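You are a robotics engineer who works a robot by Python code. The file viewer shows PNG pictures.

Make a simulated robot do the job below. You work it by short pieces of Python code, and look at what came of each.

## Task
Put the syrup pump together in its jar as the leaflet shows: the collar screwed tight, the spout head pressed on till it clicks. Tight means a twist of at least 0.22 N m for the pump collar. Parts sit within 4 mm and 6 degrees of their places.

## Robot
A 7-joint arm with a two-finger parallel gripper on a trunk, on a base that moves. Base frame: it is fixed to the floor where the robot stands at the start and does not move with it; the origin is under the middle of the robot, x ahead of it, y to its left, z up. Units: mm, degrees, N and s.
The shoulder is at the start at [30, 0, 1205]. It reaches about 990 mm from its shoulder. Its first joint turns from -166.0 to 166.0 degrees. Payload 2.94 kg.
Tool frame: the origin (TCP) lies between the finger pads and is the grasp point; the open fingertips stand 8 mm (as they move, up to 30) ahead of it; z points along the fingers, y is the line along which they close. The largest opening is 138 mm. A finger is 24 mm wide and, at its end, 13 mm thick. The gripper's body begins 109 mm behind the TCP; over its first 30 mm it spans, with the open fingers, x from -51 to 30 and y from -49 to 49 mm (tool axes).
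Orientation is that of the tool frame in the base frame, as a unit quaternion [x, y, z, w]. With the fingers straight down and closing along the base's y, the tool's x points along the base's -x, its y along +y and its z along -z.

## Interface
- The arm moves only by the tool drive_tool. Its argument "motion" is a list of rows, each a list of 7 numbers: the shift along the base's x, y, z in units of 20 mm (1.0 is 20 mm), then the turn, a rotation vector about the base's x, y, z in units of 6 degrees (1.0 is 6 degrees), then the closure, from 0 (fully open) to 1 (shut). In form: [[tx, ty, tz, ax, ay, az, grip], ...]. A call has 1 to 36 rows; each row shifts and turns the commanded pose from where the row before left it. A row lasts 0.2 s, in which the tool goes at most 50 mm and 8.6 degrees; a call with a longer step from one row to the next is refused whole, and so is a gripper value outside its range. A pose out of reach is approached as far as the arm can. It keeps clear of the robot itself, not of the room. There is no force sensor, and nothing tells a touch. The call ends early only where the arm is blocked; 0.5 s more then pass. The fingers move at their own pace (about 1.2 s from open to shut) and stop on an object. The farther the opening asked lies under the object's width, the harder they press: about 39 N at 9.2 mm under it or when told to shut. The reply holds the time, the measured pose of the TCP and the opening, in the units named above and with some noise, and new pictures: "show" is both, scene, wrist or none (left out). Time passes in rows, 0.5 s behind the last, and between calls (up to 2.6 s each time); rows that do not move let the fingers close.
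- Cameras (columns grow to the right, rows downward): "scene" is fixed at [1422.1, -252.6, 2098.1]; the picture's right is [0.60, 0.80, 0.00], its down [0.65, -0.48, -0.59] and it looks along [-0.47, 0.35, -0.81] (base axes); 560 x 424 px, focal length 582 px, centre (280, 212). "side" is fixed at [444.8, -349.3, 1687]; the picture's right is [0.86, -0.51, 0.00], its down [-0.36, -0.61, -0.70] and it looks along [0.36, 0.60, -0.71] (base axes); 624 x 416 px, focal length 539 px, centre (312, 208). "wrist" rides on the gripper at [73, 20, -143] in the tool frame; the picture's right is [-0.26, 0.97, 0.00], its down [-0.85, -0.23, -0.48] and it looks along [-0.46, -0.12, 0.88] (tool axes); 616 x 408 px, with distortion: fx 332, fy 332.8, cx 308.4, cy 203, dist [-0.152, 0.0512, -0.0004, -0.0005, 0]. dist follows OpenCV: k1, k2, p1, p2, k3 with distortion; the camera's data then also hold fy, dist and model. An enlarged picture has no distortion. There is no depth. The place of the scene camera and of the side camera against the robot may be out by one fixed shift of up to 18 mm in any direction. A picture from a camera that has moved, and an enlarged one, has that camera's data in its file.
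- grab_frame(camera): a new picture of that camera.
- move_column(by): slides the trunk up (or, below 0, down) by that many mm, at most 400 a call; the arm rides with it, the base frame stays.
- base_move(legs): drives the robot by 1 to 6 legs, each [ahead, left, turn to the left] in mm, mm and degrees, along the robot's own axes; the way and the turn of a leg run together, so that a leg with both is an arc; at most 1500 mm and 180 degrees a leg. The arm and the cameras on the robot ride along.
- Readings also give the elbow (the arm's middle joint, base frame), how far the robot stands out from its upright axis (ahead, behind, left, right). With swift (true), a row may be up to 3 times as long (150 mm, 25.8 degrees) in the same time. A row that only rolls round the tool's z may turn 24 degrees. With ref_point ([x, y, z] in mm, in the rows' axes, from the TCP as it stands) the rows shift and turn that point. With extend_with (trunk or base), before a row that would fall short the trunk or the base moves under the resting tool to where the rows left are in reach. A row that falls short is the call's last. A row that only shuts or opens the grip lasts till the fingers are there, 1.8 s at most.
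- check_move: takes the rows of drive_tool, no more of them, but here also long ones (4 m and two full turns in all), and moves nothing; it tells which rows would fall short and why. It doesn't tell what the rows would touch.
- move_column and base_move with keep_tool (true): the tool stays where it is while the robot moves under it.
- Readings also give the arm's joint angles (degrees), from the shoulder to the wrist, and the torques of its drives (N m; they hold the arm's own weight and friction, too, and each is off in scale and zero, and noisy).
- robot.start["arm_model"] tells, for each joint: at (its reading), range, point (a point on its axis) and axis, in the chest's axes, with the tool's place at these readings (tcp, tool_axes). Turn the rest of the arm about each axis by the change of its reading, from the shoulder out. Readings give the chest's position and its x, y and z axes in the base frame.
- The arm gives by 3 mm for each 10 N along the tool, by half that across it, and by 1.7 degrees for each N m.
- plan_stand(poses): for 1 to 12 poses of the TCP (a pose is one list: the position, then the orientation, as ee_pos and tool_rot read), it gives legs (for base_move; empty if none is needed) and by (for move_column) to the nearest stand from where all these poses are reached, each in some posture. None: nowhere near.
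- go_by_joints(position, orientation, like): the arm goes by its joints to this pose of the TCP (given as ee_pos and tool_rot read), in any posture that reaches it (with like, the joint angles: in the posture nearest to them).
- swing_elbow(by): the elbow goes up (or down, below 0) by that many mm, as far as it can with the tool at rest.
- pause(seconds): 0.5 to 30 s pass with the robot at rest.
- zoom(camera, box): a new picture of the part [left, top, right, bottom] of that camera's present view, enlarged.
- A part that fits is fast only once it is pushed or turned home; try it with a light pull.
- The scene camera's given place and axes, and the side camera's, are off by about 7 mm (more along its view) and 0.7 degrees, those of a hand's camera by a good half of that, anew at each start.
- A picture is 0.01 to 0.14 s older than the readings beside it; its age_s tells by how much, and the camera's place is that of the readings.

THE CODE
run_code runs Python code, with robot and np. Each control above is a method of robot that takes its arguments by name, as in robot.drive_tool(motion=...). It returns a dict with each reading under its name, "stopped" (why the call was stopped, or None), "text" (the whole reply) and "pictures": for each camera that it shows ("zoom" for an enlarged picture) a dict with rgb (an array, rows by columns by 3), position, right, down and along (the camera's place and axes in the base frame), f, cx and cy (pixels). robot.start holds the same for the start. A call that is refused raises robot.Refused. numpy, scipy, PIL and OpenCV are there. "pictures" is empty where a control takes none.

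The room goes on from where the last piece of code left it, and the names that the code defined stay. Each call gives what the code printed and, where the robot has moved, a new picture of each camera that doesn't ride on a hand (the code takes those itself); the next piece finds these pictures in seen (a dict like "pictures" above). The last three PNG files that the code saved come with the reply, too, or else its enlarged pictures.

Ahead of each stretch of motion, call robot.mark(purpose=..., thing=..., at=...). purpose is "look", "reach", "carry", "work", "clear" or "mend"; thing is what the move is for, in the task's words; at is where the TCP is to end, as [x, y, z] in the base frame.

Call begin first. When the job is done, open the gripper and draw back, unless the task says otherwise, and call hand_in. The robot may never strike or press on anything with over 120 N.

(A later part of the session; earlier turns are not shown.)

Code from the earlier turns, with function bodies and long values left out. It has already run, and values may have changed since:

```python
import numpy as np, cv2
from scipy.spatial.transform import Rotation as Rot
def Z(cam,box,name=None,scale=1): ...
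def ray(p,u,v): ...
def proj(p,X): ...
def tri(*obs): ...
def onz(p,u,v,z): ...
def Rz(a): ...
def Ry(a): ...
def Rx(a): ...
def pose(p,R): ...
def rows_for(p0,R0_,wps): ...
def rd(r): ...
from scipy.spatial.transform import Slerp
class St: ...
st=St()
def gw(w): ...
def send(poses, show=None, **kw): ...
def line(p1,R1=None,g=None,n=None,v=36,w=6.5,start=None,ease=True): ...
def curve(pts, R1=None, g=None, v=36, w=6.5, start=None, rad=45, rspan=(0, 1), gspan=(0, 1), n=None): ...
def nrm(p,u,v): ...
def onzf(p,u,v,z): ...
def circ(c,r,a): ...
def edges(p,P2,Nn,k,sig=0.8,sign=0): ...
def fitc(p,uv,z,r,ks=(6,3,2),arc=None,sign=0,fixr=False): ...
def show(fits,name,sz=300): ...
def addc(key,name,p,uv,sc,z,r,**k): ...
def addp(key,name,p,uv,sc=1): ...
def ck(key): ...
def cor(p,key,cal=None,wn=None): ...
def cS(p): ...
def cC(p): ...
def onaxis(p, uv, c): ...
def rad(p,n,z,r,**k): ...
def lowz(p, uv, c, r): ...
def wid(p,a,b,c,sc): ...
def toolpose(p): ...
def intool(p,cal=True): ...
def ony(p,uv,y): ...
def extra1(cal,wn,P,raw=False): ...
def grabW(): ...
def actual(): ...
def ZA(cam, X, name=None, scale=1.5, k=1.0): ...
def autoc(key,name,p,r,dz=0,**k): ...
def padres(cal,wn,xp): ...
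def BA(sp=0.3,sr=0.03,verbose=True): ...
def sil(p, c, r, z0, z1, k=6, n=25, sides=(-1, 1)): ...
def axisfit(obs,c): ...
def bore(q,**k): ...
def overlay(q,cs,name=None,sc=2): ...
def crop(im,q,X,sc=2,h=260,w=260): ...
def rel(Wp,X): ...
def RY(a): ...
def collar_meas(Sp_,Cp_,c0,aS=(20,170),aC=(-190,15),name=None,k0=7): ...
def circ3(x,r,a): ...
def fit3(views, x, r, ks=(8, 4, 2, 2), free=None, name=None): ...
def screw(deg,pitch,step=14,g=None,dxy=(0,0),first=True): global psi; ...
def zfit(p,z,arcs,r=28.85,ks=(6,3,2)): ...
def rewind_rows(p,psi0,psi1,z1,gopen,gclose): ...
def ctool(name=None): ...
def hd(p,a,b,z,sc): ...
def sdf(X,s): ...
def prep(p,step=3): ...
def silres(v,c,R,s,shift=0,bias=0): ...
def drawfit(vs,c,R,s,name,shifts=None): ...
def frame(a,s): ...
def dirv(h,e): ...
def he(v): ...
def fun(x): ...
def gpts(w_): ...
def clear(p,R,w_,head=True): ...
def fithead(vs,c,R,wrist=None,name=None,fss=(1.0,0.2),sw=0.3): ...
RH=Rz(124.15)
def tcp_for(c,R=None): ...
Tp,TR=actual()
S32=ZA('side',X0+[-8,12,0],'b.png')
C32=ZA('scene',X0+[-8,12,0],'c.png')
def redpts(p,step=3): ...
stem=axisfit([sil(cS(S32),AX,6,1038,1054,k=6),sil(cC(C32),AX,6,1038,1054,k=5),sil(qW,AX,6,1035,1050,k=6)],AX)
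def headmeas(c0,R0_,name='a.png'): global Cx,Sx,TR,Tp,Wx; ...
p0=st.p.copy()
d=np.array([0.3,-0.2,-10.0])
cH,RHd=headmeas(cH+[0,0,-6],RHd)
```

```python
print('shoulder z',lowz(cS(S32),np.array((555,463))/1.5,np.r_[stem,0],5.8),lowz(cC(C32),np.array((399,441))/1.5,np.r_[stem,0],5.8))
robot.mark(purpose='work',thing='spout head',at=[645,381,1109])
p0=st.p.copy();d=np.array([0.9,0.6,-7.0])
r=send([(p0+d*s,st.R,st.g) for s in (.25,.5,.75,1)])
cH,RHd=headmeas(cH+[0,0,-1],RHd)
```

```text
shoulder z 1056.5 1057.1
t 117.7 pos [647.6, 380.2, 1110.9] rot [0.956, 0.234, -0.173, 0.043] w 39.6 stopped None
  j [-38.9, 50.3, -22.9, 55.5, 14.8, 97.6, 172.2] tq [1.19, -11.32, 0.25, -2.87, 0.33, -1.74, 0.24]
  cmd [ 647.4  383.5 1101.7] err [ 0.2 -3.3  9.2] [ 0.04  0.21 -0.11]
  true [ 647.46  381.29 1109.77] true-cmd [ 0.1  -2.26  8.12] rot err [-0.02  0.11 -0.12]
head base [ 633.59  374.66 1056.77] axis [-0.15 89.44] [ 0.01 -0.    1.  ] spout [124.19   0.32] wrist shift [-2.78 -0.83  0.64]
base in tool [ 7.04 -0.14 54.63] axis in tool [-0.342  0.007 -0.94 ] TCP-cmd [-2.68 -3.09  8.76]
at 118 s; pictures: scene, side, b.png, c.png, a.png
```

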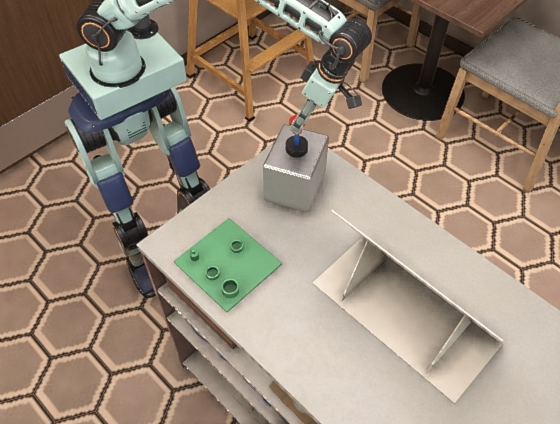

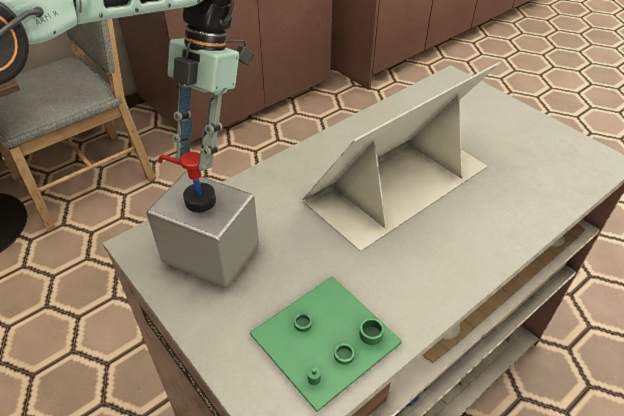

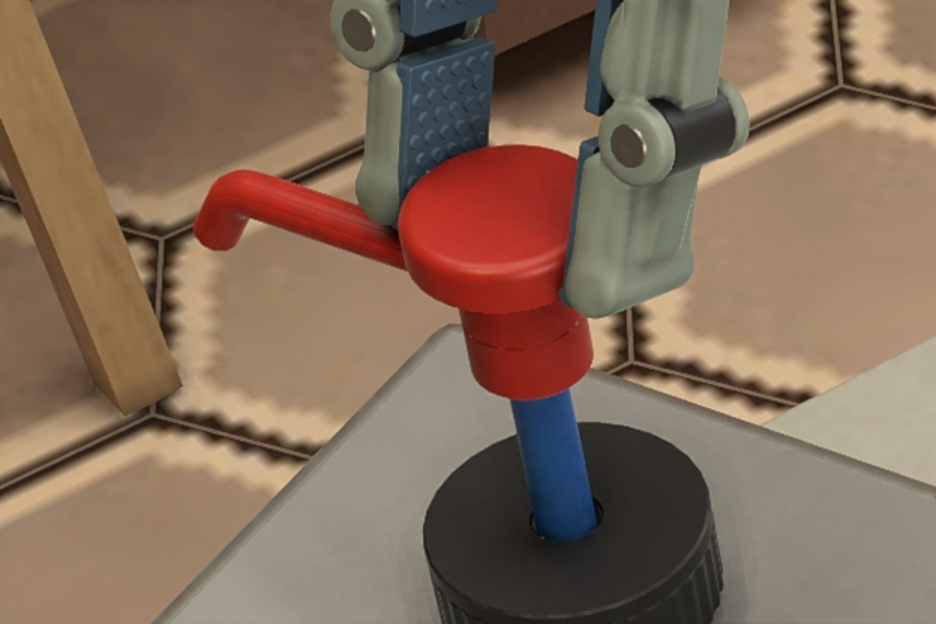

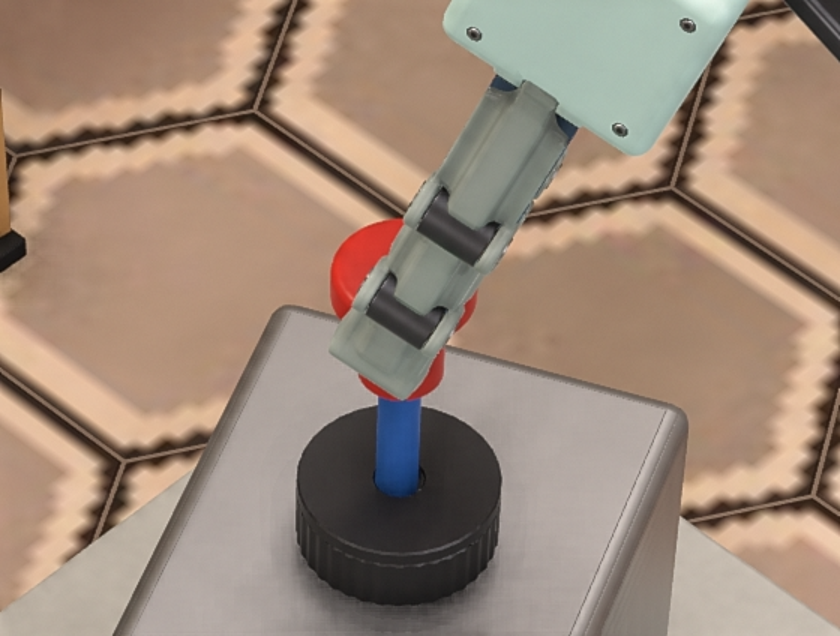

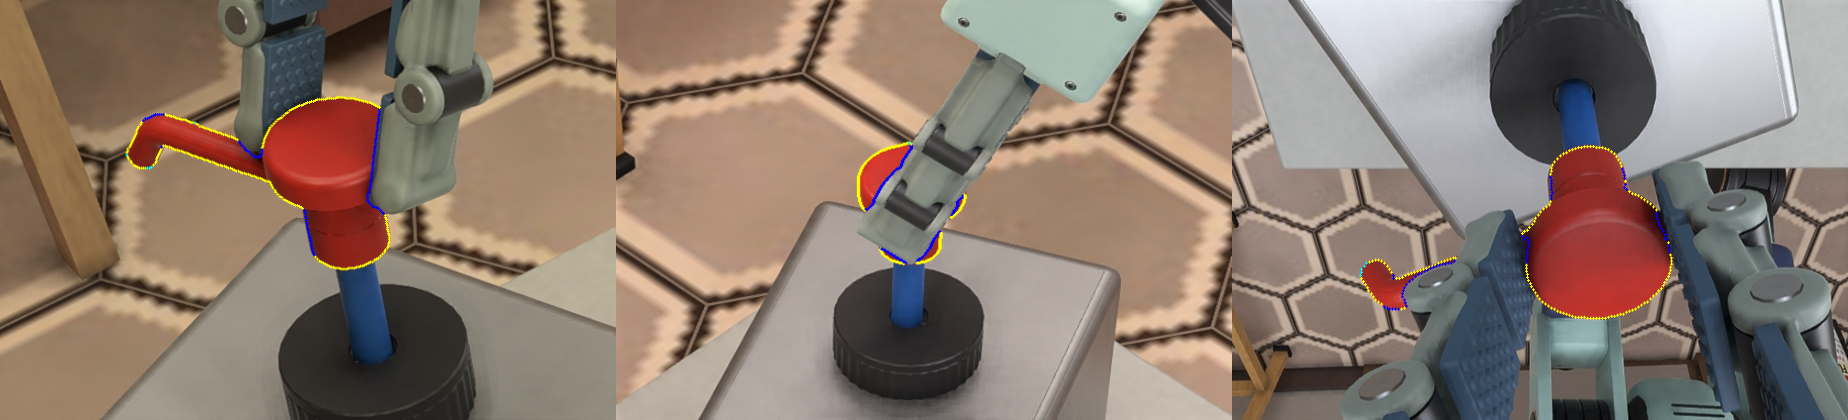

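```python
robot.mark(purpose='work',thing='spout head',at=[645,381,1114])
p0=st.p.copy();d=np.array([-0.8,-0.4,12.5])
r=send([(p0+d*s,st.R,st.g) for s in (.3,.6,.8,.92,1)])
cH,RHd=headmeas(cH+[0,0,1],RHd)
```

```text
t 118.9 pos [647.0, 382.0, 1112.9] rot [0.956, 0.234, -0.173, 0.043] w 39.6 stopped None
  j [-39.0, 49.9, -22.9, 55.5, 14.8, 97.8, 172.2] tq [1.35, -22.09, -0.77, -6.86, 0.09, 0.55, 0.18]
  cmd [ 646.6  383.1 1114.2] err [ 0.4 -1.1 -1.3] [ 0.04  0.21 -0.11]
  true [ 648.11  381.82 1111.64] true-cmd [ 1.55 -1.32 -2.52] rot err [ 0.04  0.01 -0.03]
head base [ 634.26  375.58 1058.89] axis [ 0.85 89.48] [0.009 0.    1.   ] spout [124.31   0.29] wrist shift [-2.81 -0.44  0.95]
base in tool [ 6.99 -0.12 54.68] axis in tool [-0.34   0.007 -0.94 ] TCP-cmd [-1.26 -1.77 -1.57]
at 119 s; pictures: scene, side, b.png, c.png, a.png
```

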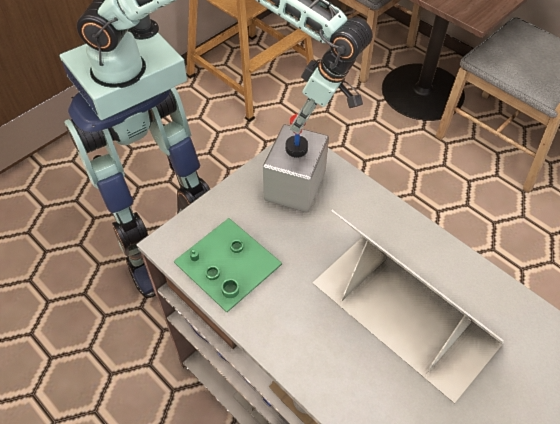

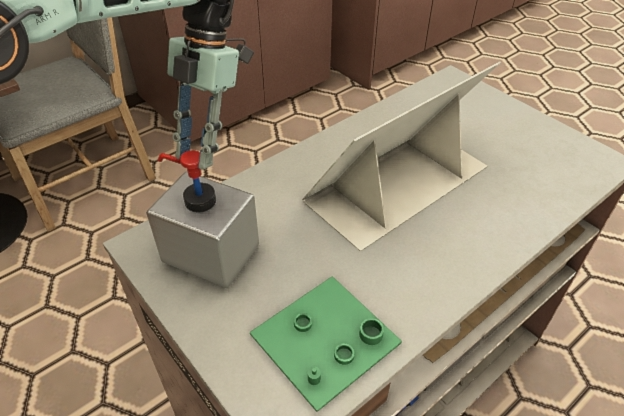

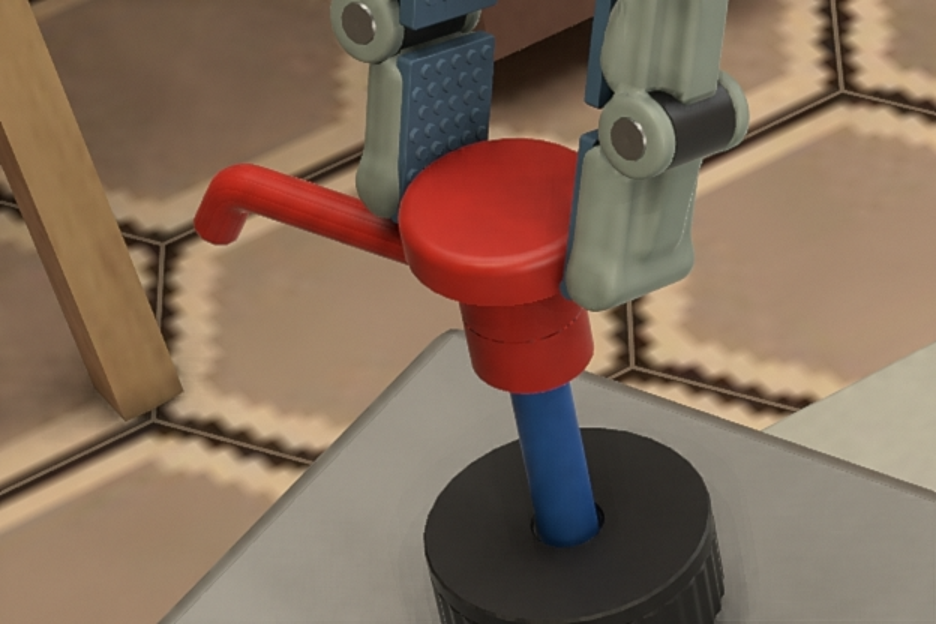

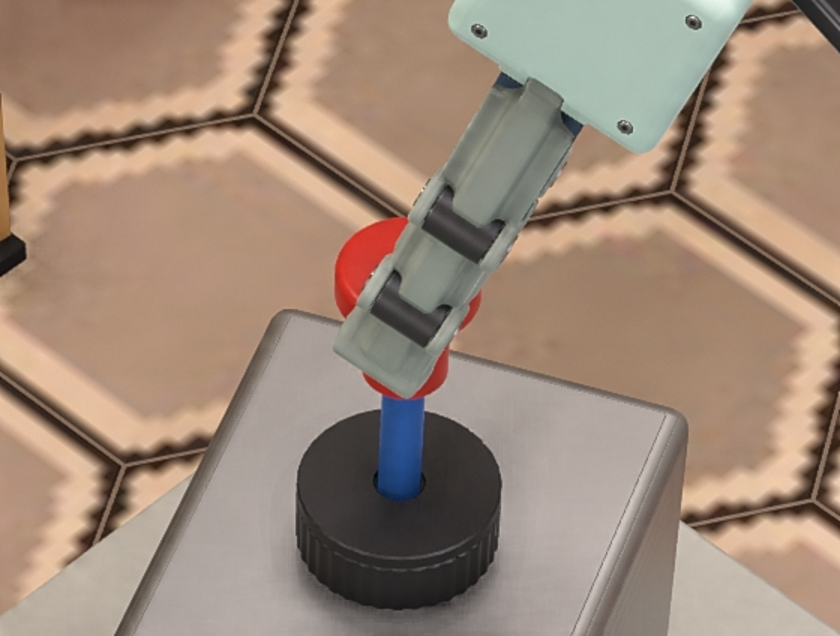

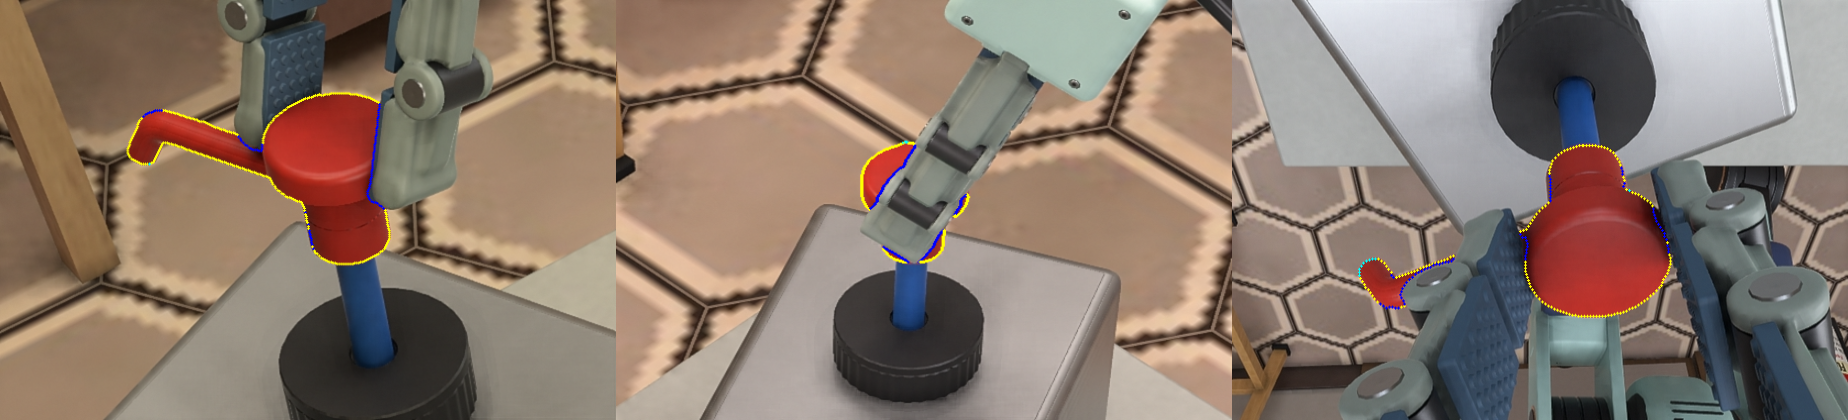

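```python
robot.mark(purpose='work',thing='spout head',at=[645,381,1120])
p0=st.p.copy();d=np.array([-0.2,-0.1,7.0])
r=send([(p0+d*s,st.R,st.g) for s in (.3,.7,1)])
cH,RHd=headmeas(cH+[0,0,6],RHd)
```

```text
t 119.8 pos [646.6, 381.9, 1120.2] rot [0.956, 0.233, -0.171, 0.044] w 39.6 stopped None
  j [-39.1, 49.4, -23.0, 55.1, 14.7, 98.5, 172.4] tq [0.66, -21.62, -0.82, -6.99, 0.19, 0.79, 0.19]
  cmd [ 646.4  383.  1121.2] err [ 0.2 -1.1 -1. ] [-0.04 -0.04 -0.19]
  true [ 645.93  380.91 1119.86] true-cmd [-0.43 -2.14 -1.3 ] rot err [-0.09 -0.02 -0.1 ]
head base [ 633.62  375.73 1066.42] axis [-1.56 89.68] [ 0.006 -0.     1.   ] spout [124.25   0.19] wrist shift [-1.21  0.72  0.38]
base in tool [ 6.97 -0.18 54.82] axis in tool [-0.344  0.008 -0.939] TCP-cmd [-1.64 -1.42 -0.92]
at 120 s; pictures: scene, side, b.png, c.png, a.png
```

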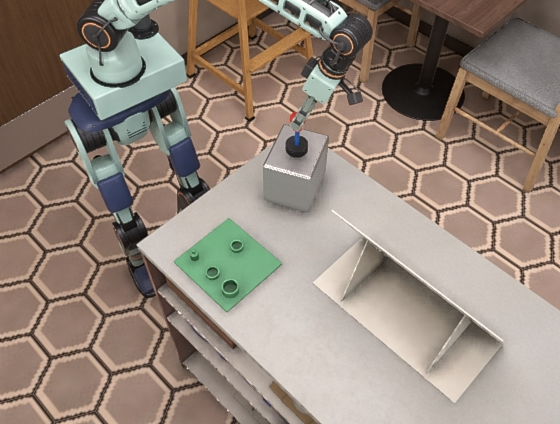

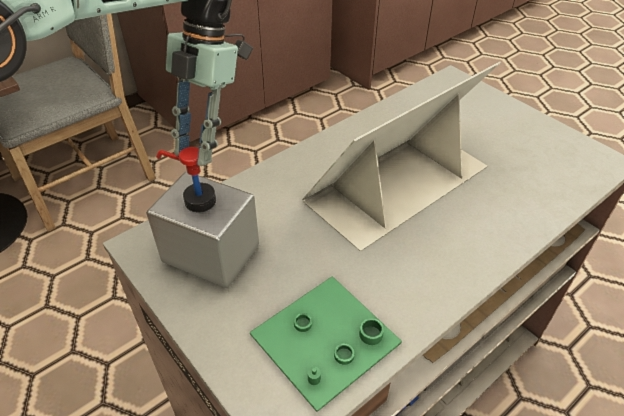

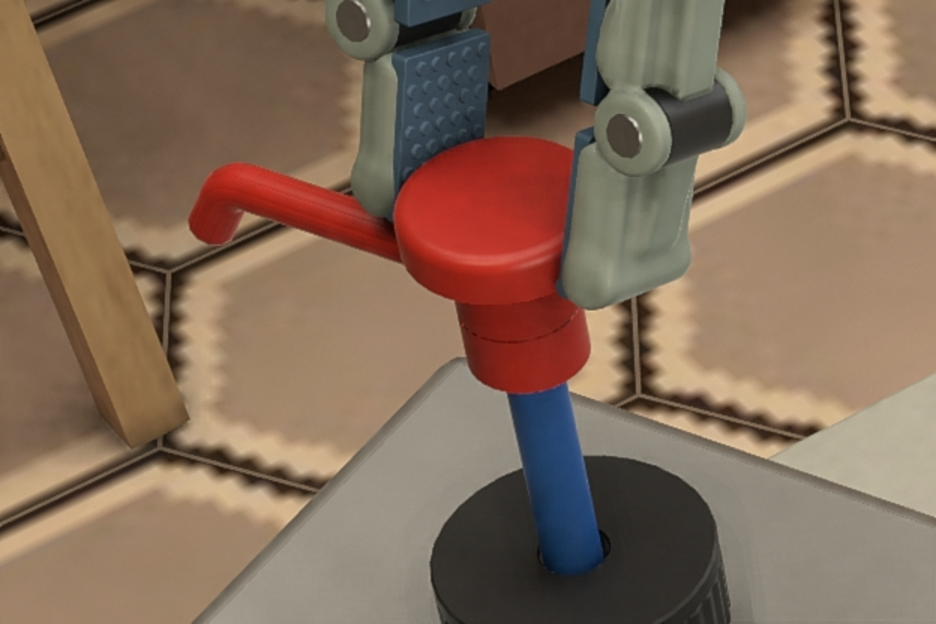

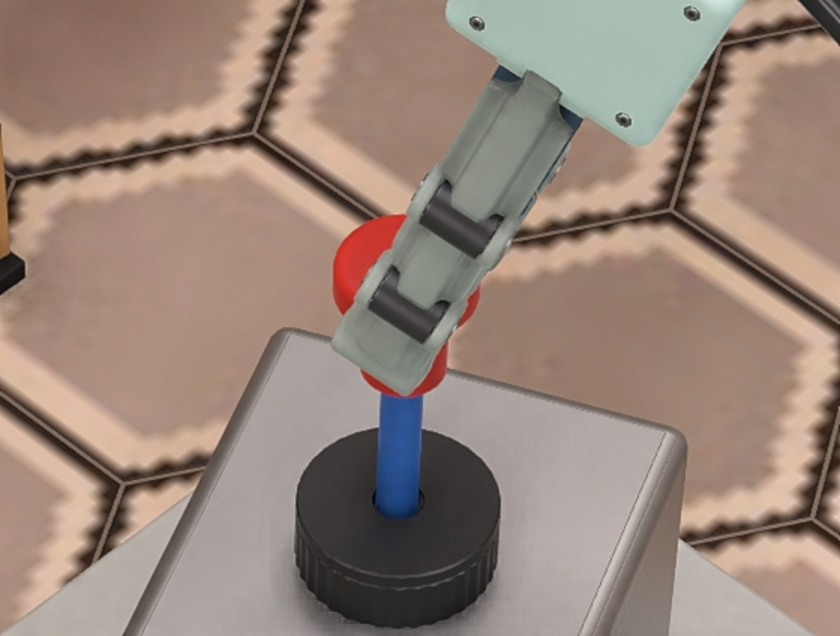

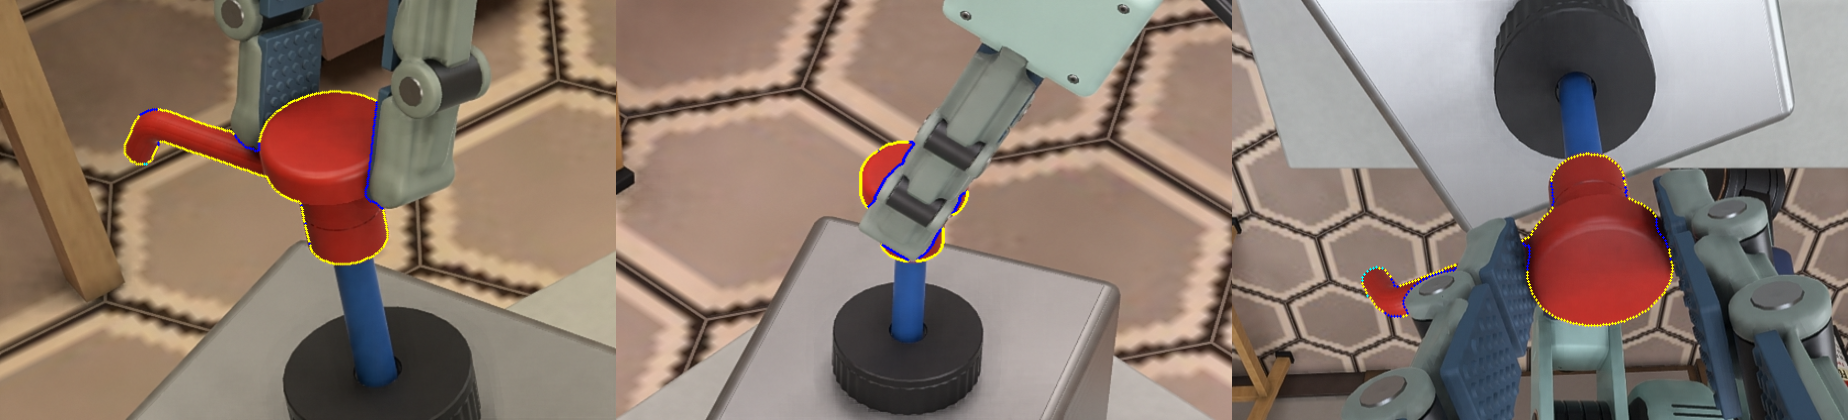

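```python
robot.mark(purpose='work',thing='spout head',at=[645,381,1137])
p0=st.p.copy();d=np.array([0.2,-0.1,18.5])
r=send([(p0+d*s,st.R,st.g) for s in (.2,.5,.75,.9,1)])
cH,RHd=headmeas(cH+[0,0,16],RHd)
```

```text
t 121.0 pos [647.8, 380.7, 1135.1] rot [0.956, 0.234, -0.172, 0.043] w 39.6 stopped None
  j [-38.7, 49.1, -23.1, 53.1, 14.7, 100.9, 172.4] tq [0.85, -24.83, -1.37, -8.82, 0.01, 1.38, 0.18]
  cmd [ 646.6  382.9 1139.7] err [ 1.2 -2.2 -4.6] [ 0.06  0.1  -0.1 ]
  true [ 647.05  381.4  1134.84] true-cmd [ 0.49 -1.55 -4.81] rot err [-0.01  0.05 -0.17]
head base [ 634.26  375.41 1082.14] axis [-3.37 89.57] [ 0.007 -0.     1.   ] spout [124.25   0.26] wrist shift [-1.63 -0.13  1.11]
base in tool [ 6.96 -0.12 54.83] axis in tool [-0.343  0.007 -0.939] TCP-cmd [-1.15 -1.68 -3.7 ]
at 121 s; pictures: scene, side, b.png, c.png, a.png
```

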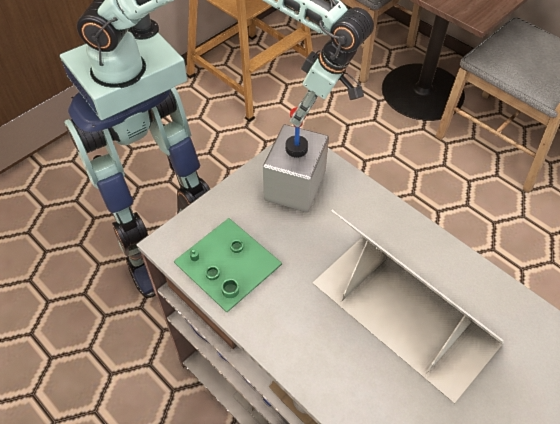

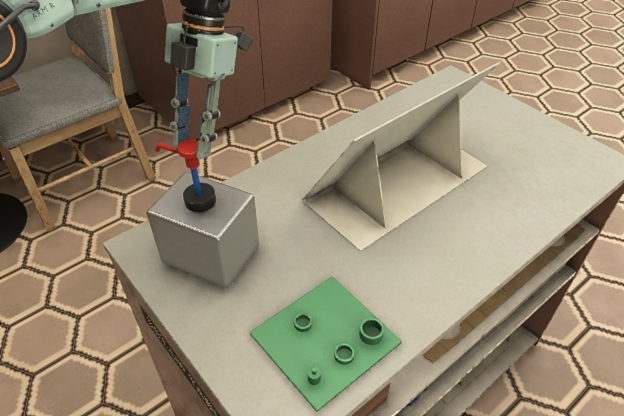

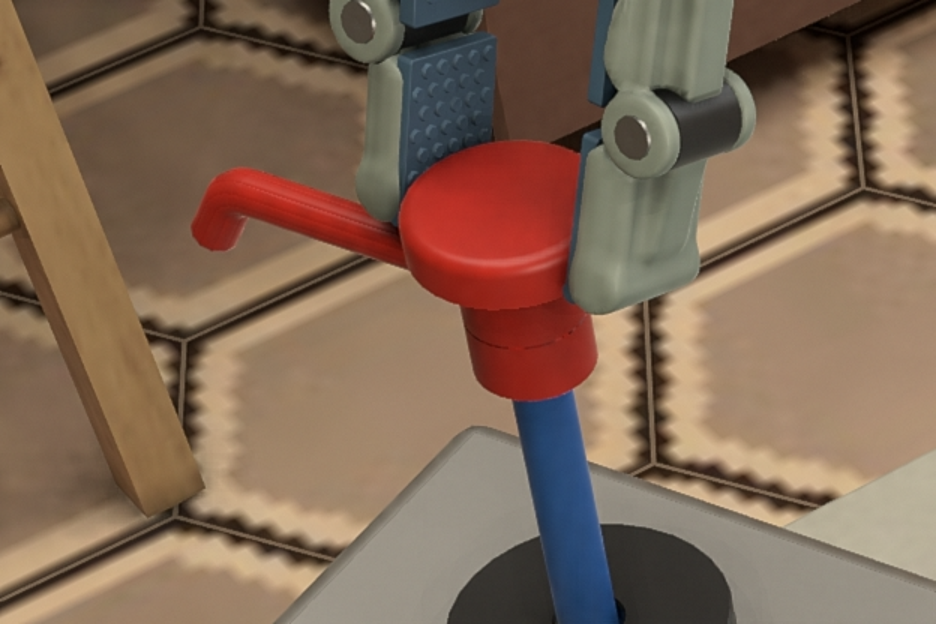

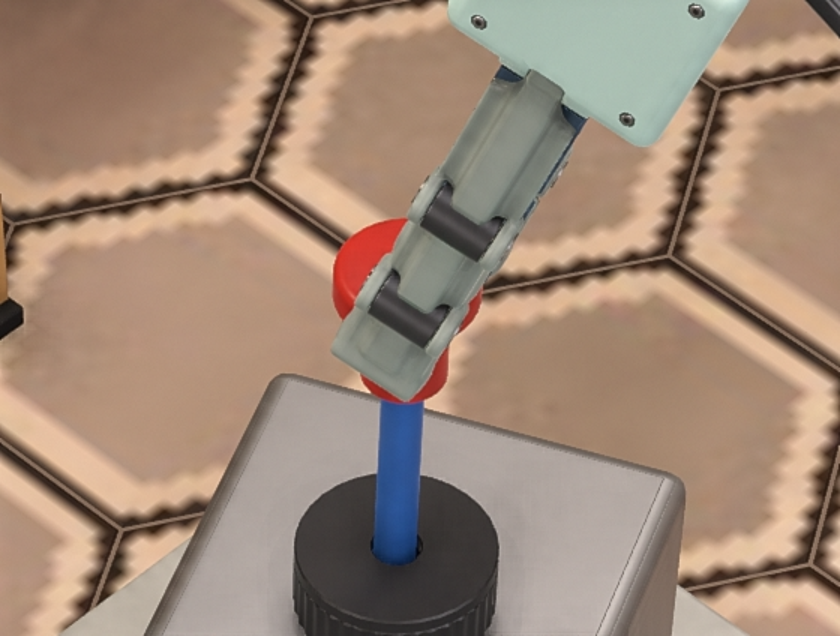

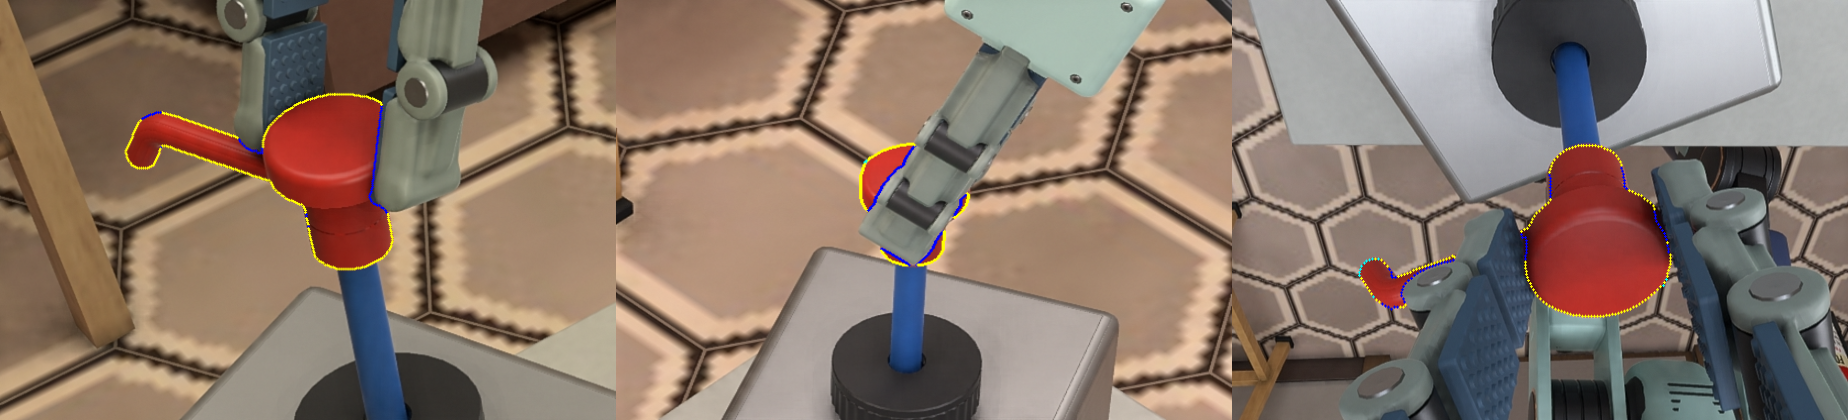

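```python
robot.mark(purpose='carry',thing='spout head',at=[645,381,1111])
r=send(line([646.7,383.0,1109.8],n=6))
robot.mark(purpose='clear',thing='spout head',at=[665,385,1200])
bk=-st.R.apply([0,0,1]);p0=st.p.copy()
ps=[(p0,st.R,gw(66))]
Rend=Rot.from_rotvec([0,0,8],degrees=True)*Slerp([0,1],Rot.concatenate([st.R,RY(-152)]))(0.8)
ps+=curve([p0+42*bk,p0+[10,2,105]],Rend,gw(100),start=ps[-1],v=16,w=5,rad=25,rspan=(.35,1),gspan=(.3,1))
print(len(ps),robot.check_move(motion=rows_for(st.p,st.R,[(p,R) for p,R,g in ps]))['text'])
r=send(ps)
X0=np.array([626,387,1050]);Sx=ZA('side',X0,'b.png',k=1.3);Cx=ZA('scene',X0,'c.png',k=1.2);Wx=ZA('wrist',X0+[0,0,20],None,1.5,k=2.6)
cH,RHd,sh=fithead([prep(cS(Sx),2),prep(cC(Cx),2)],np.array([634,375.5,1057.]),RH,[prep(cor(Wx,'wrist'))],'a.png',fss=(1.5,.5,.2))
print('collar',zfit(cS(Sx),1012.6,[(40,60),(100,130)],ks=(5,2)))
```

```text
t 122.5 pos [647.1, 380.6, 1111.4] rot [0.956, 0.233, -0.172, 0.043] w 39.6 stopped None
  j [-38.9, 49.9, -22.9, 55.8, 14.9, 97.4, 172.0] tq [0.08, -18.99, -1.02, -5.52, 0.0, -0.04, 0.26]
  cmd [ 646.7  383.  1109.8] err [ 0.4 -2.4  1.6] [ 0.04  0.1  -0.21]
11 every row is in reach
t 125.7 pos [657.7, 384.2, 1214.1] rot [0.952, 0.305, -0.033, 0.014] w 100.3 stopped None
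  j [-42.1, 34.1, -23.8, 63.7, 11.8, 88.7, 165.1] tq [1.4, -17.93, -1.0, -7.48, -0.04, 0.09, 0.26]
  cmd [ 656.7  385.  1214.8] err [ 1.  -0.8 -0.7] [-0.29 -0.19 -0.38]
head base [ 634.34  374.33 1057.07] axis [16.44 89.32] [0.011 0.003 1.   ] spout [124.13   0.21] wrist shift [-1.9  -0.83  2.24]
collar (np.float64(1012.47), 0.26)
at 126 s; pictures: scene, side, b.png, c.png, a.png
```

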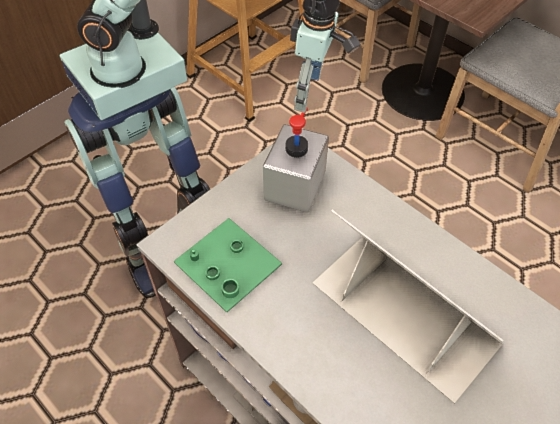

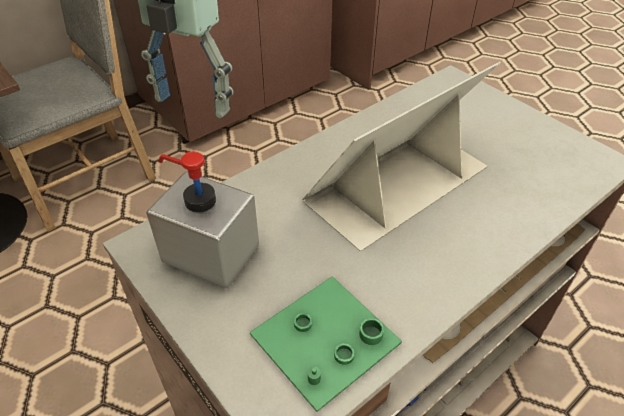

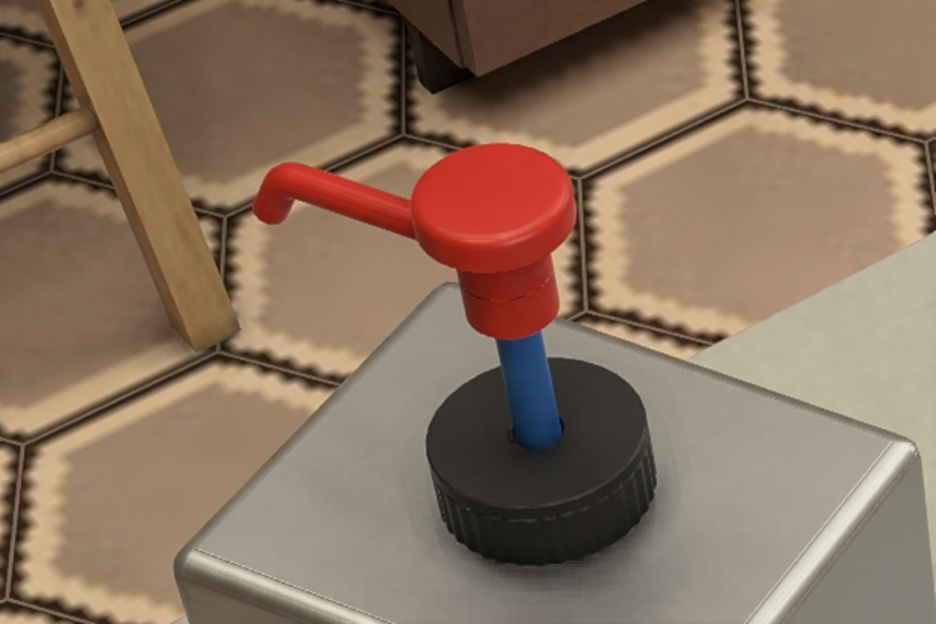

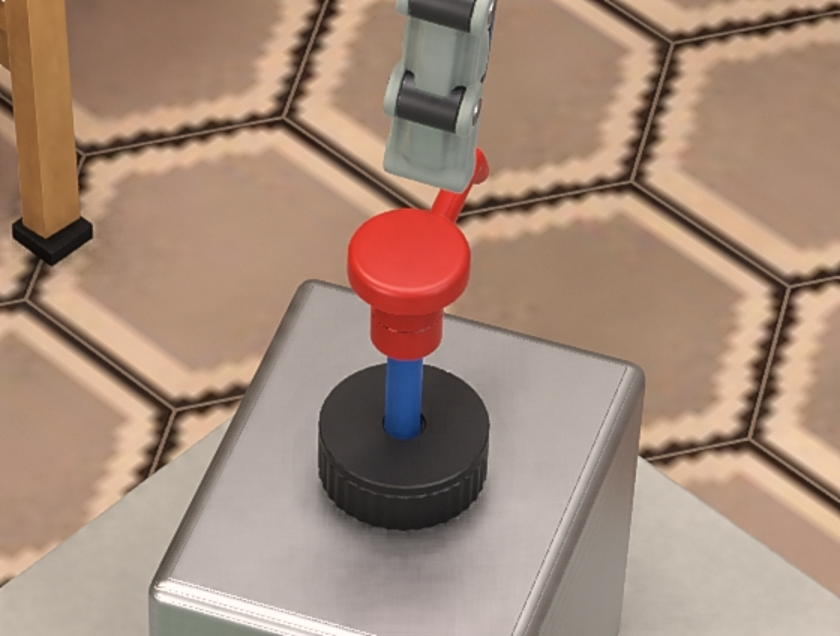

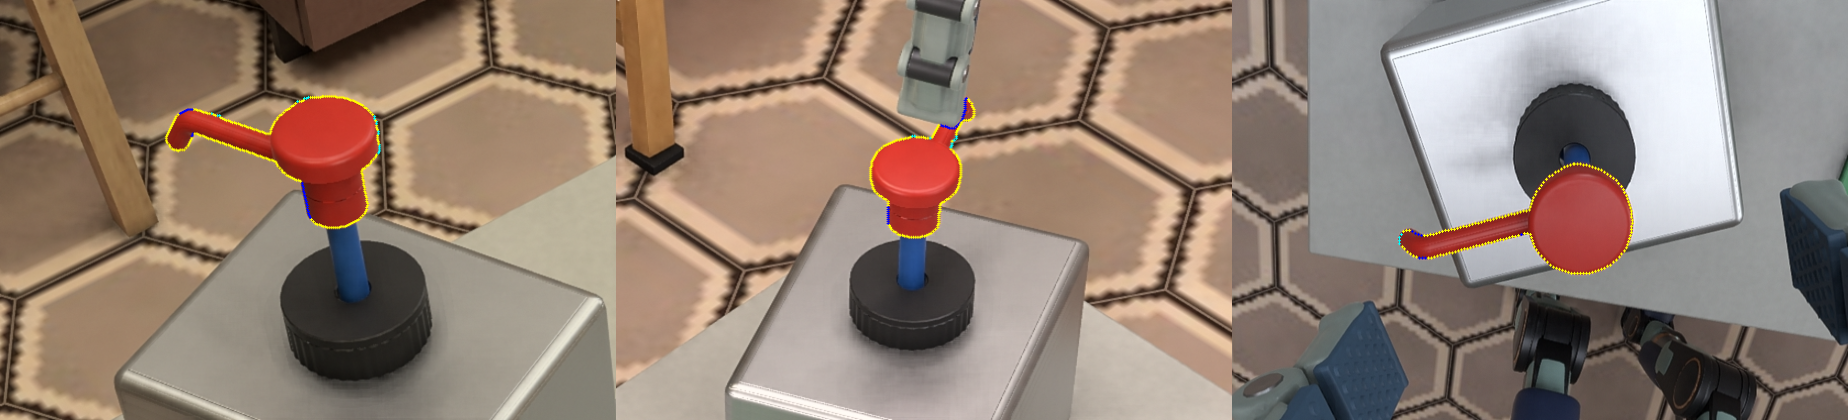

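Request:
hand_in()

```text
Handed in.
```

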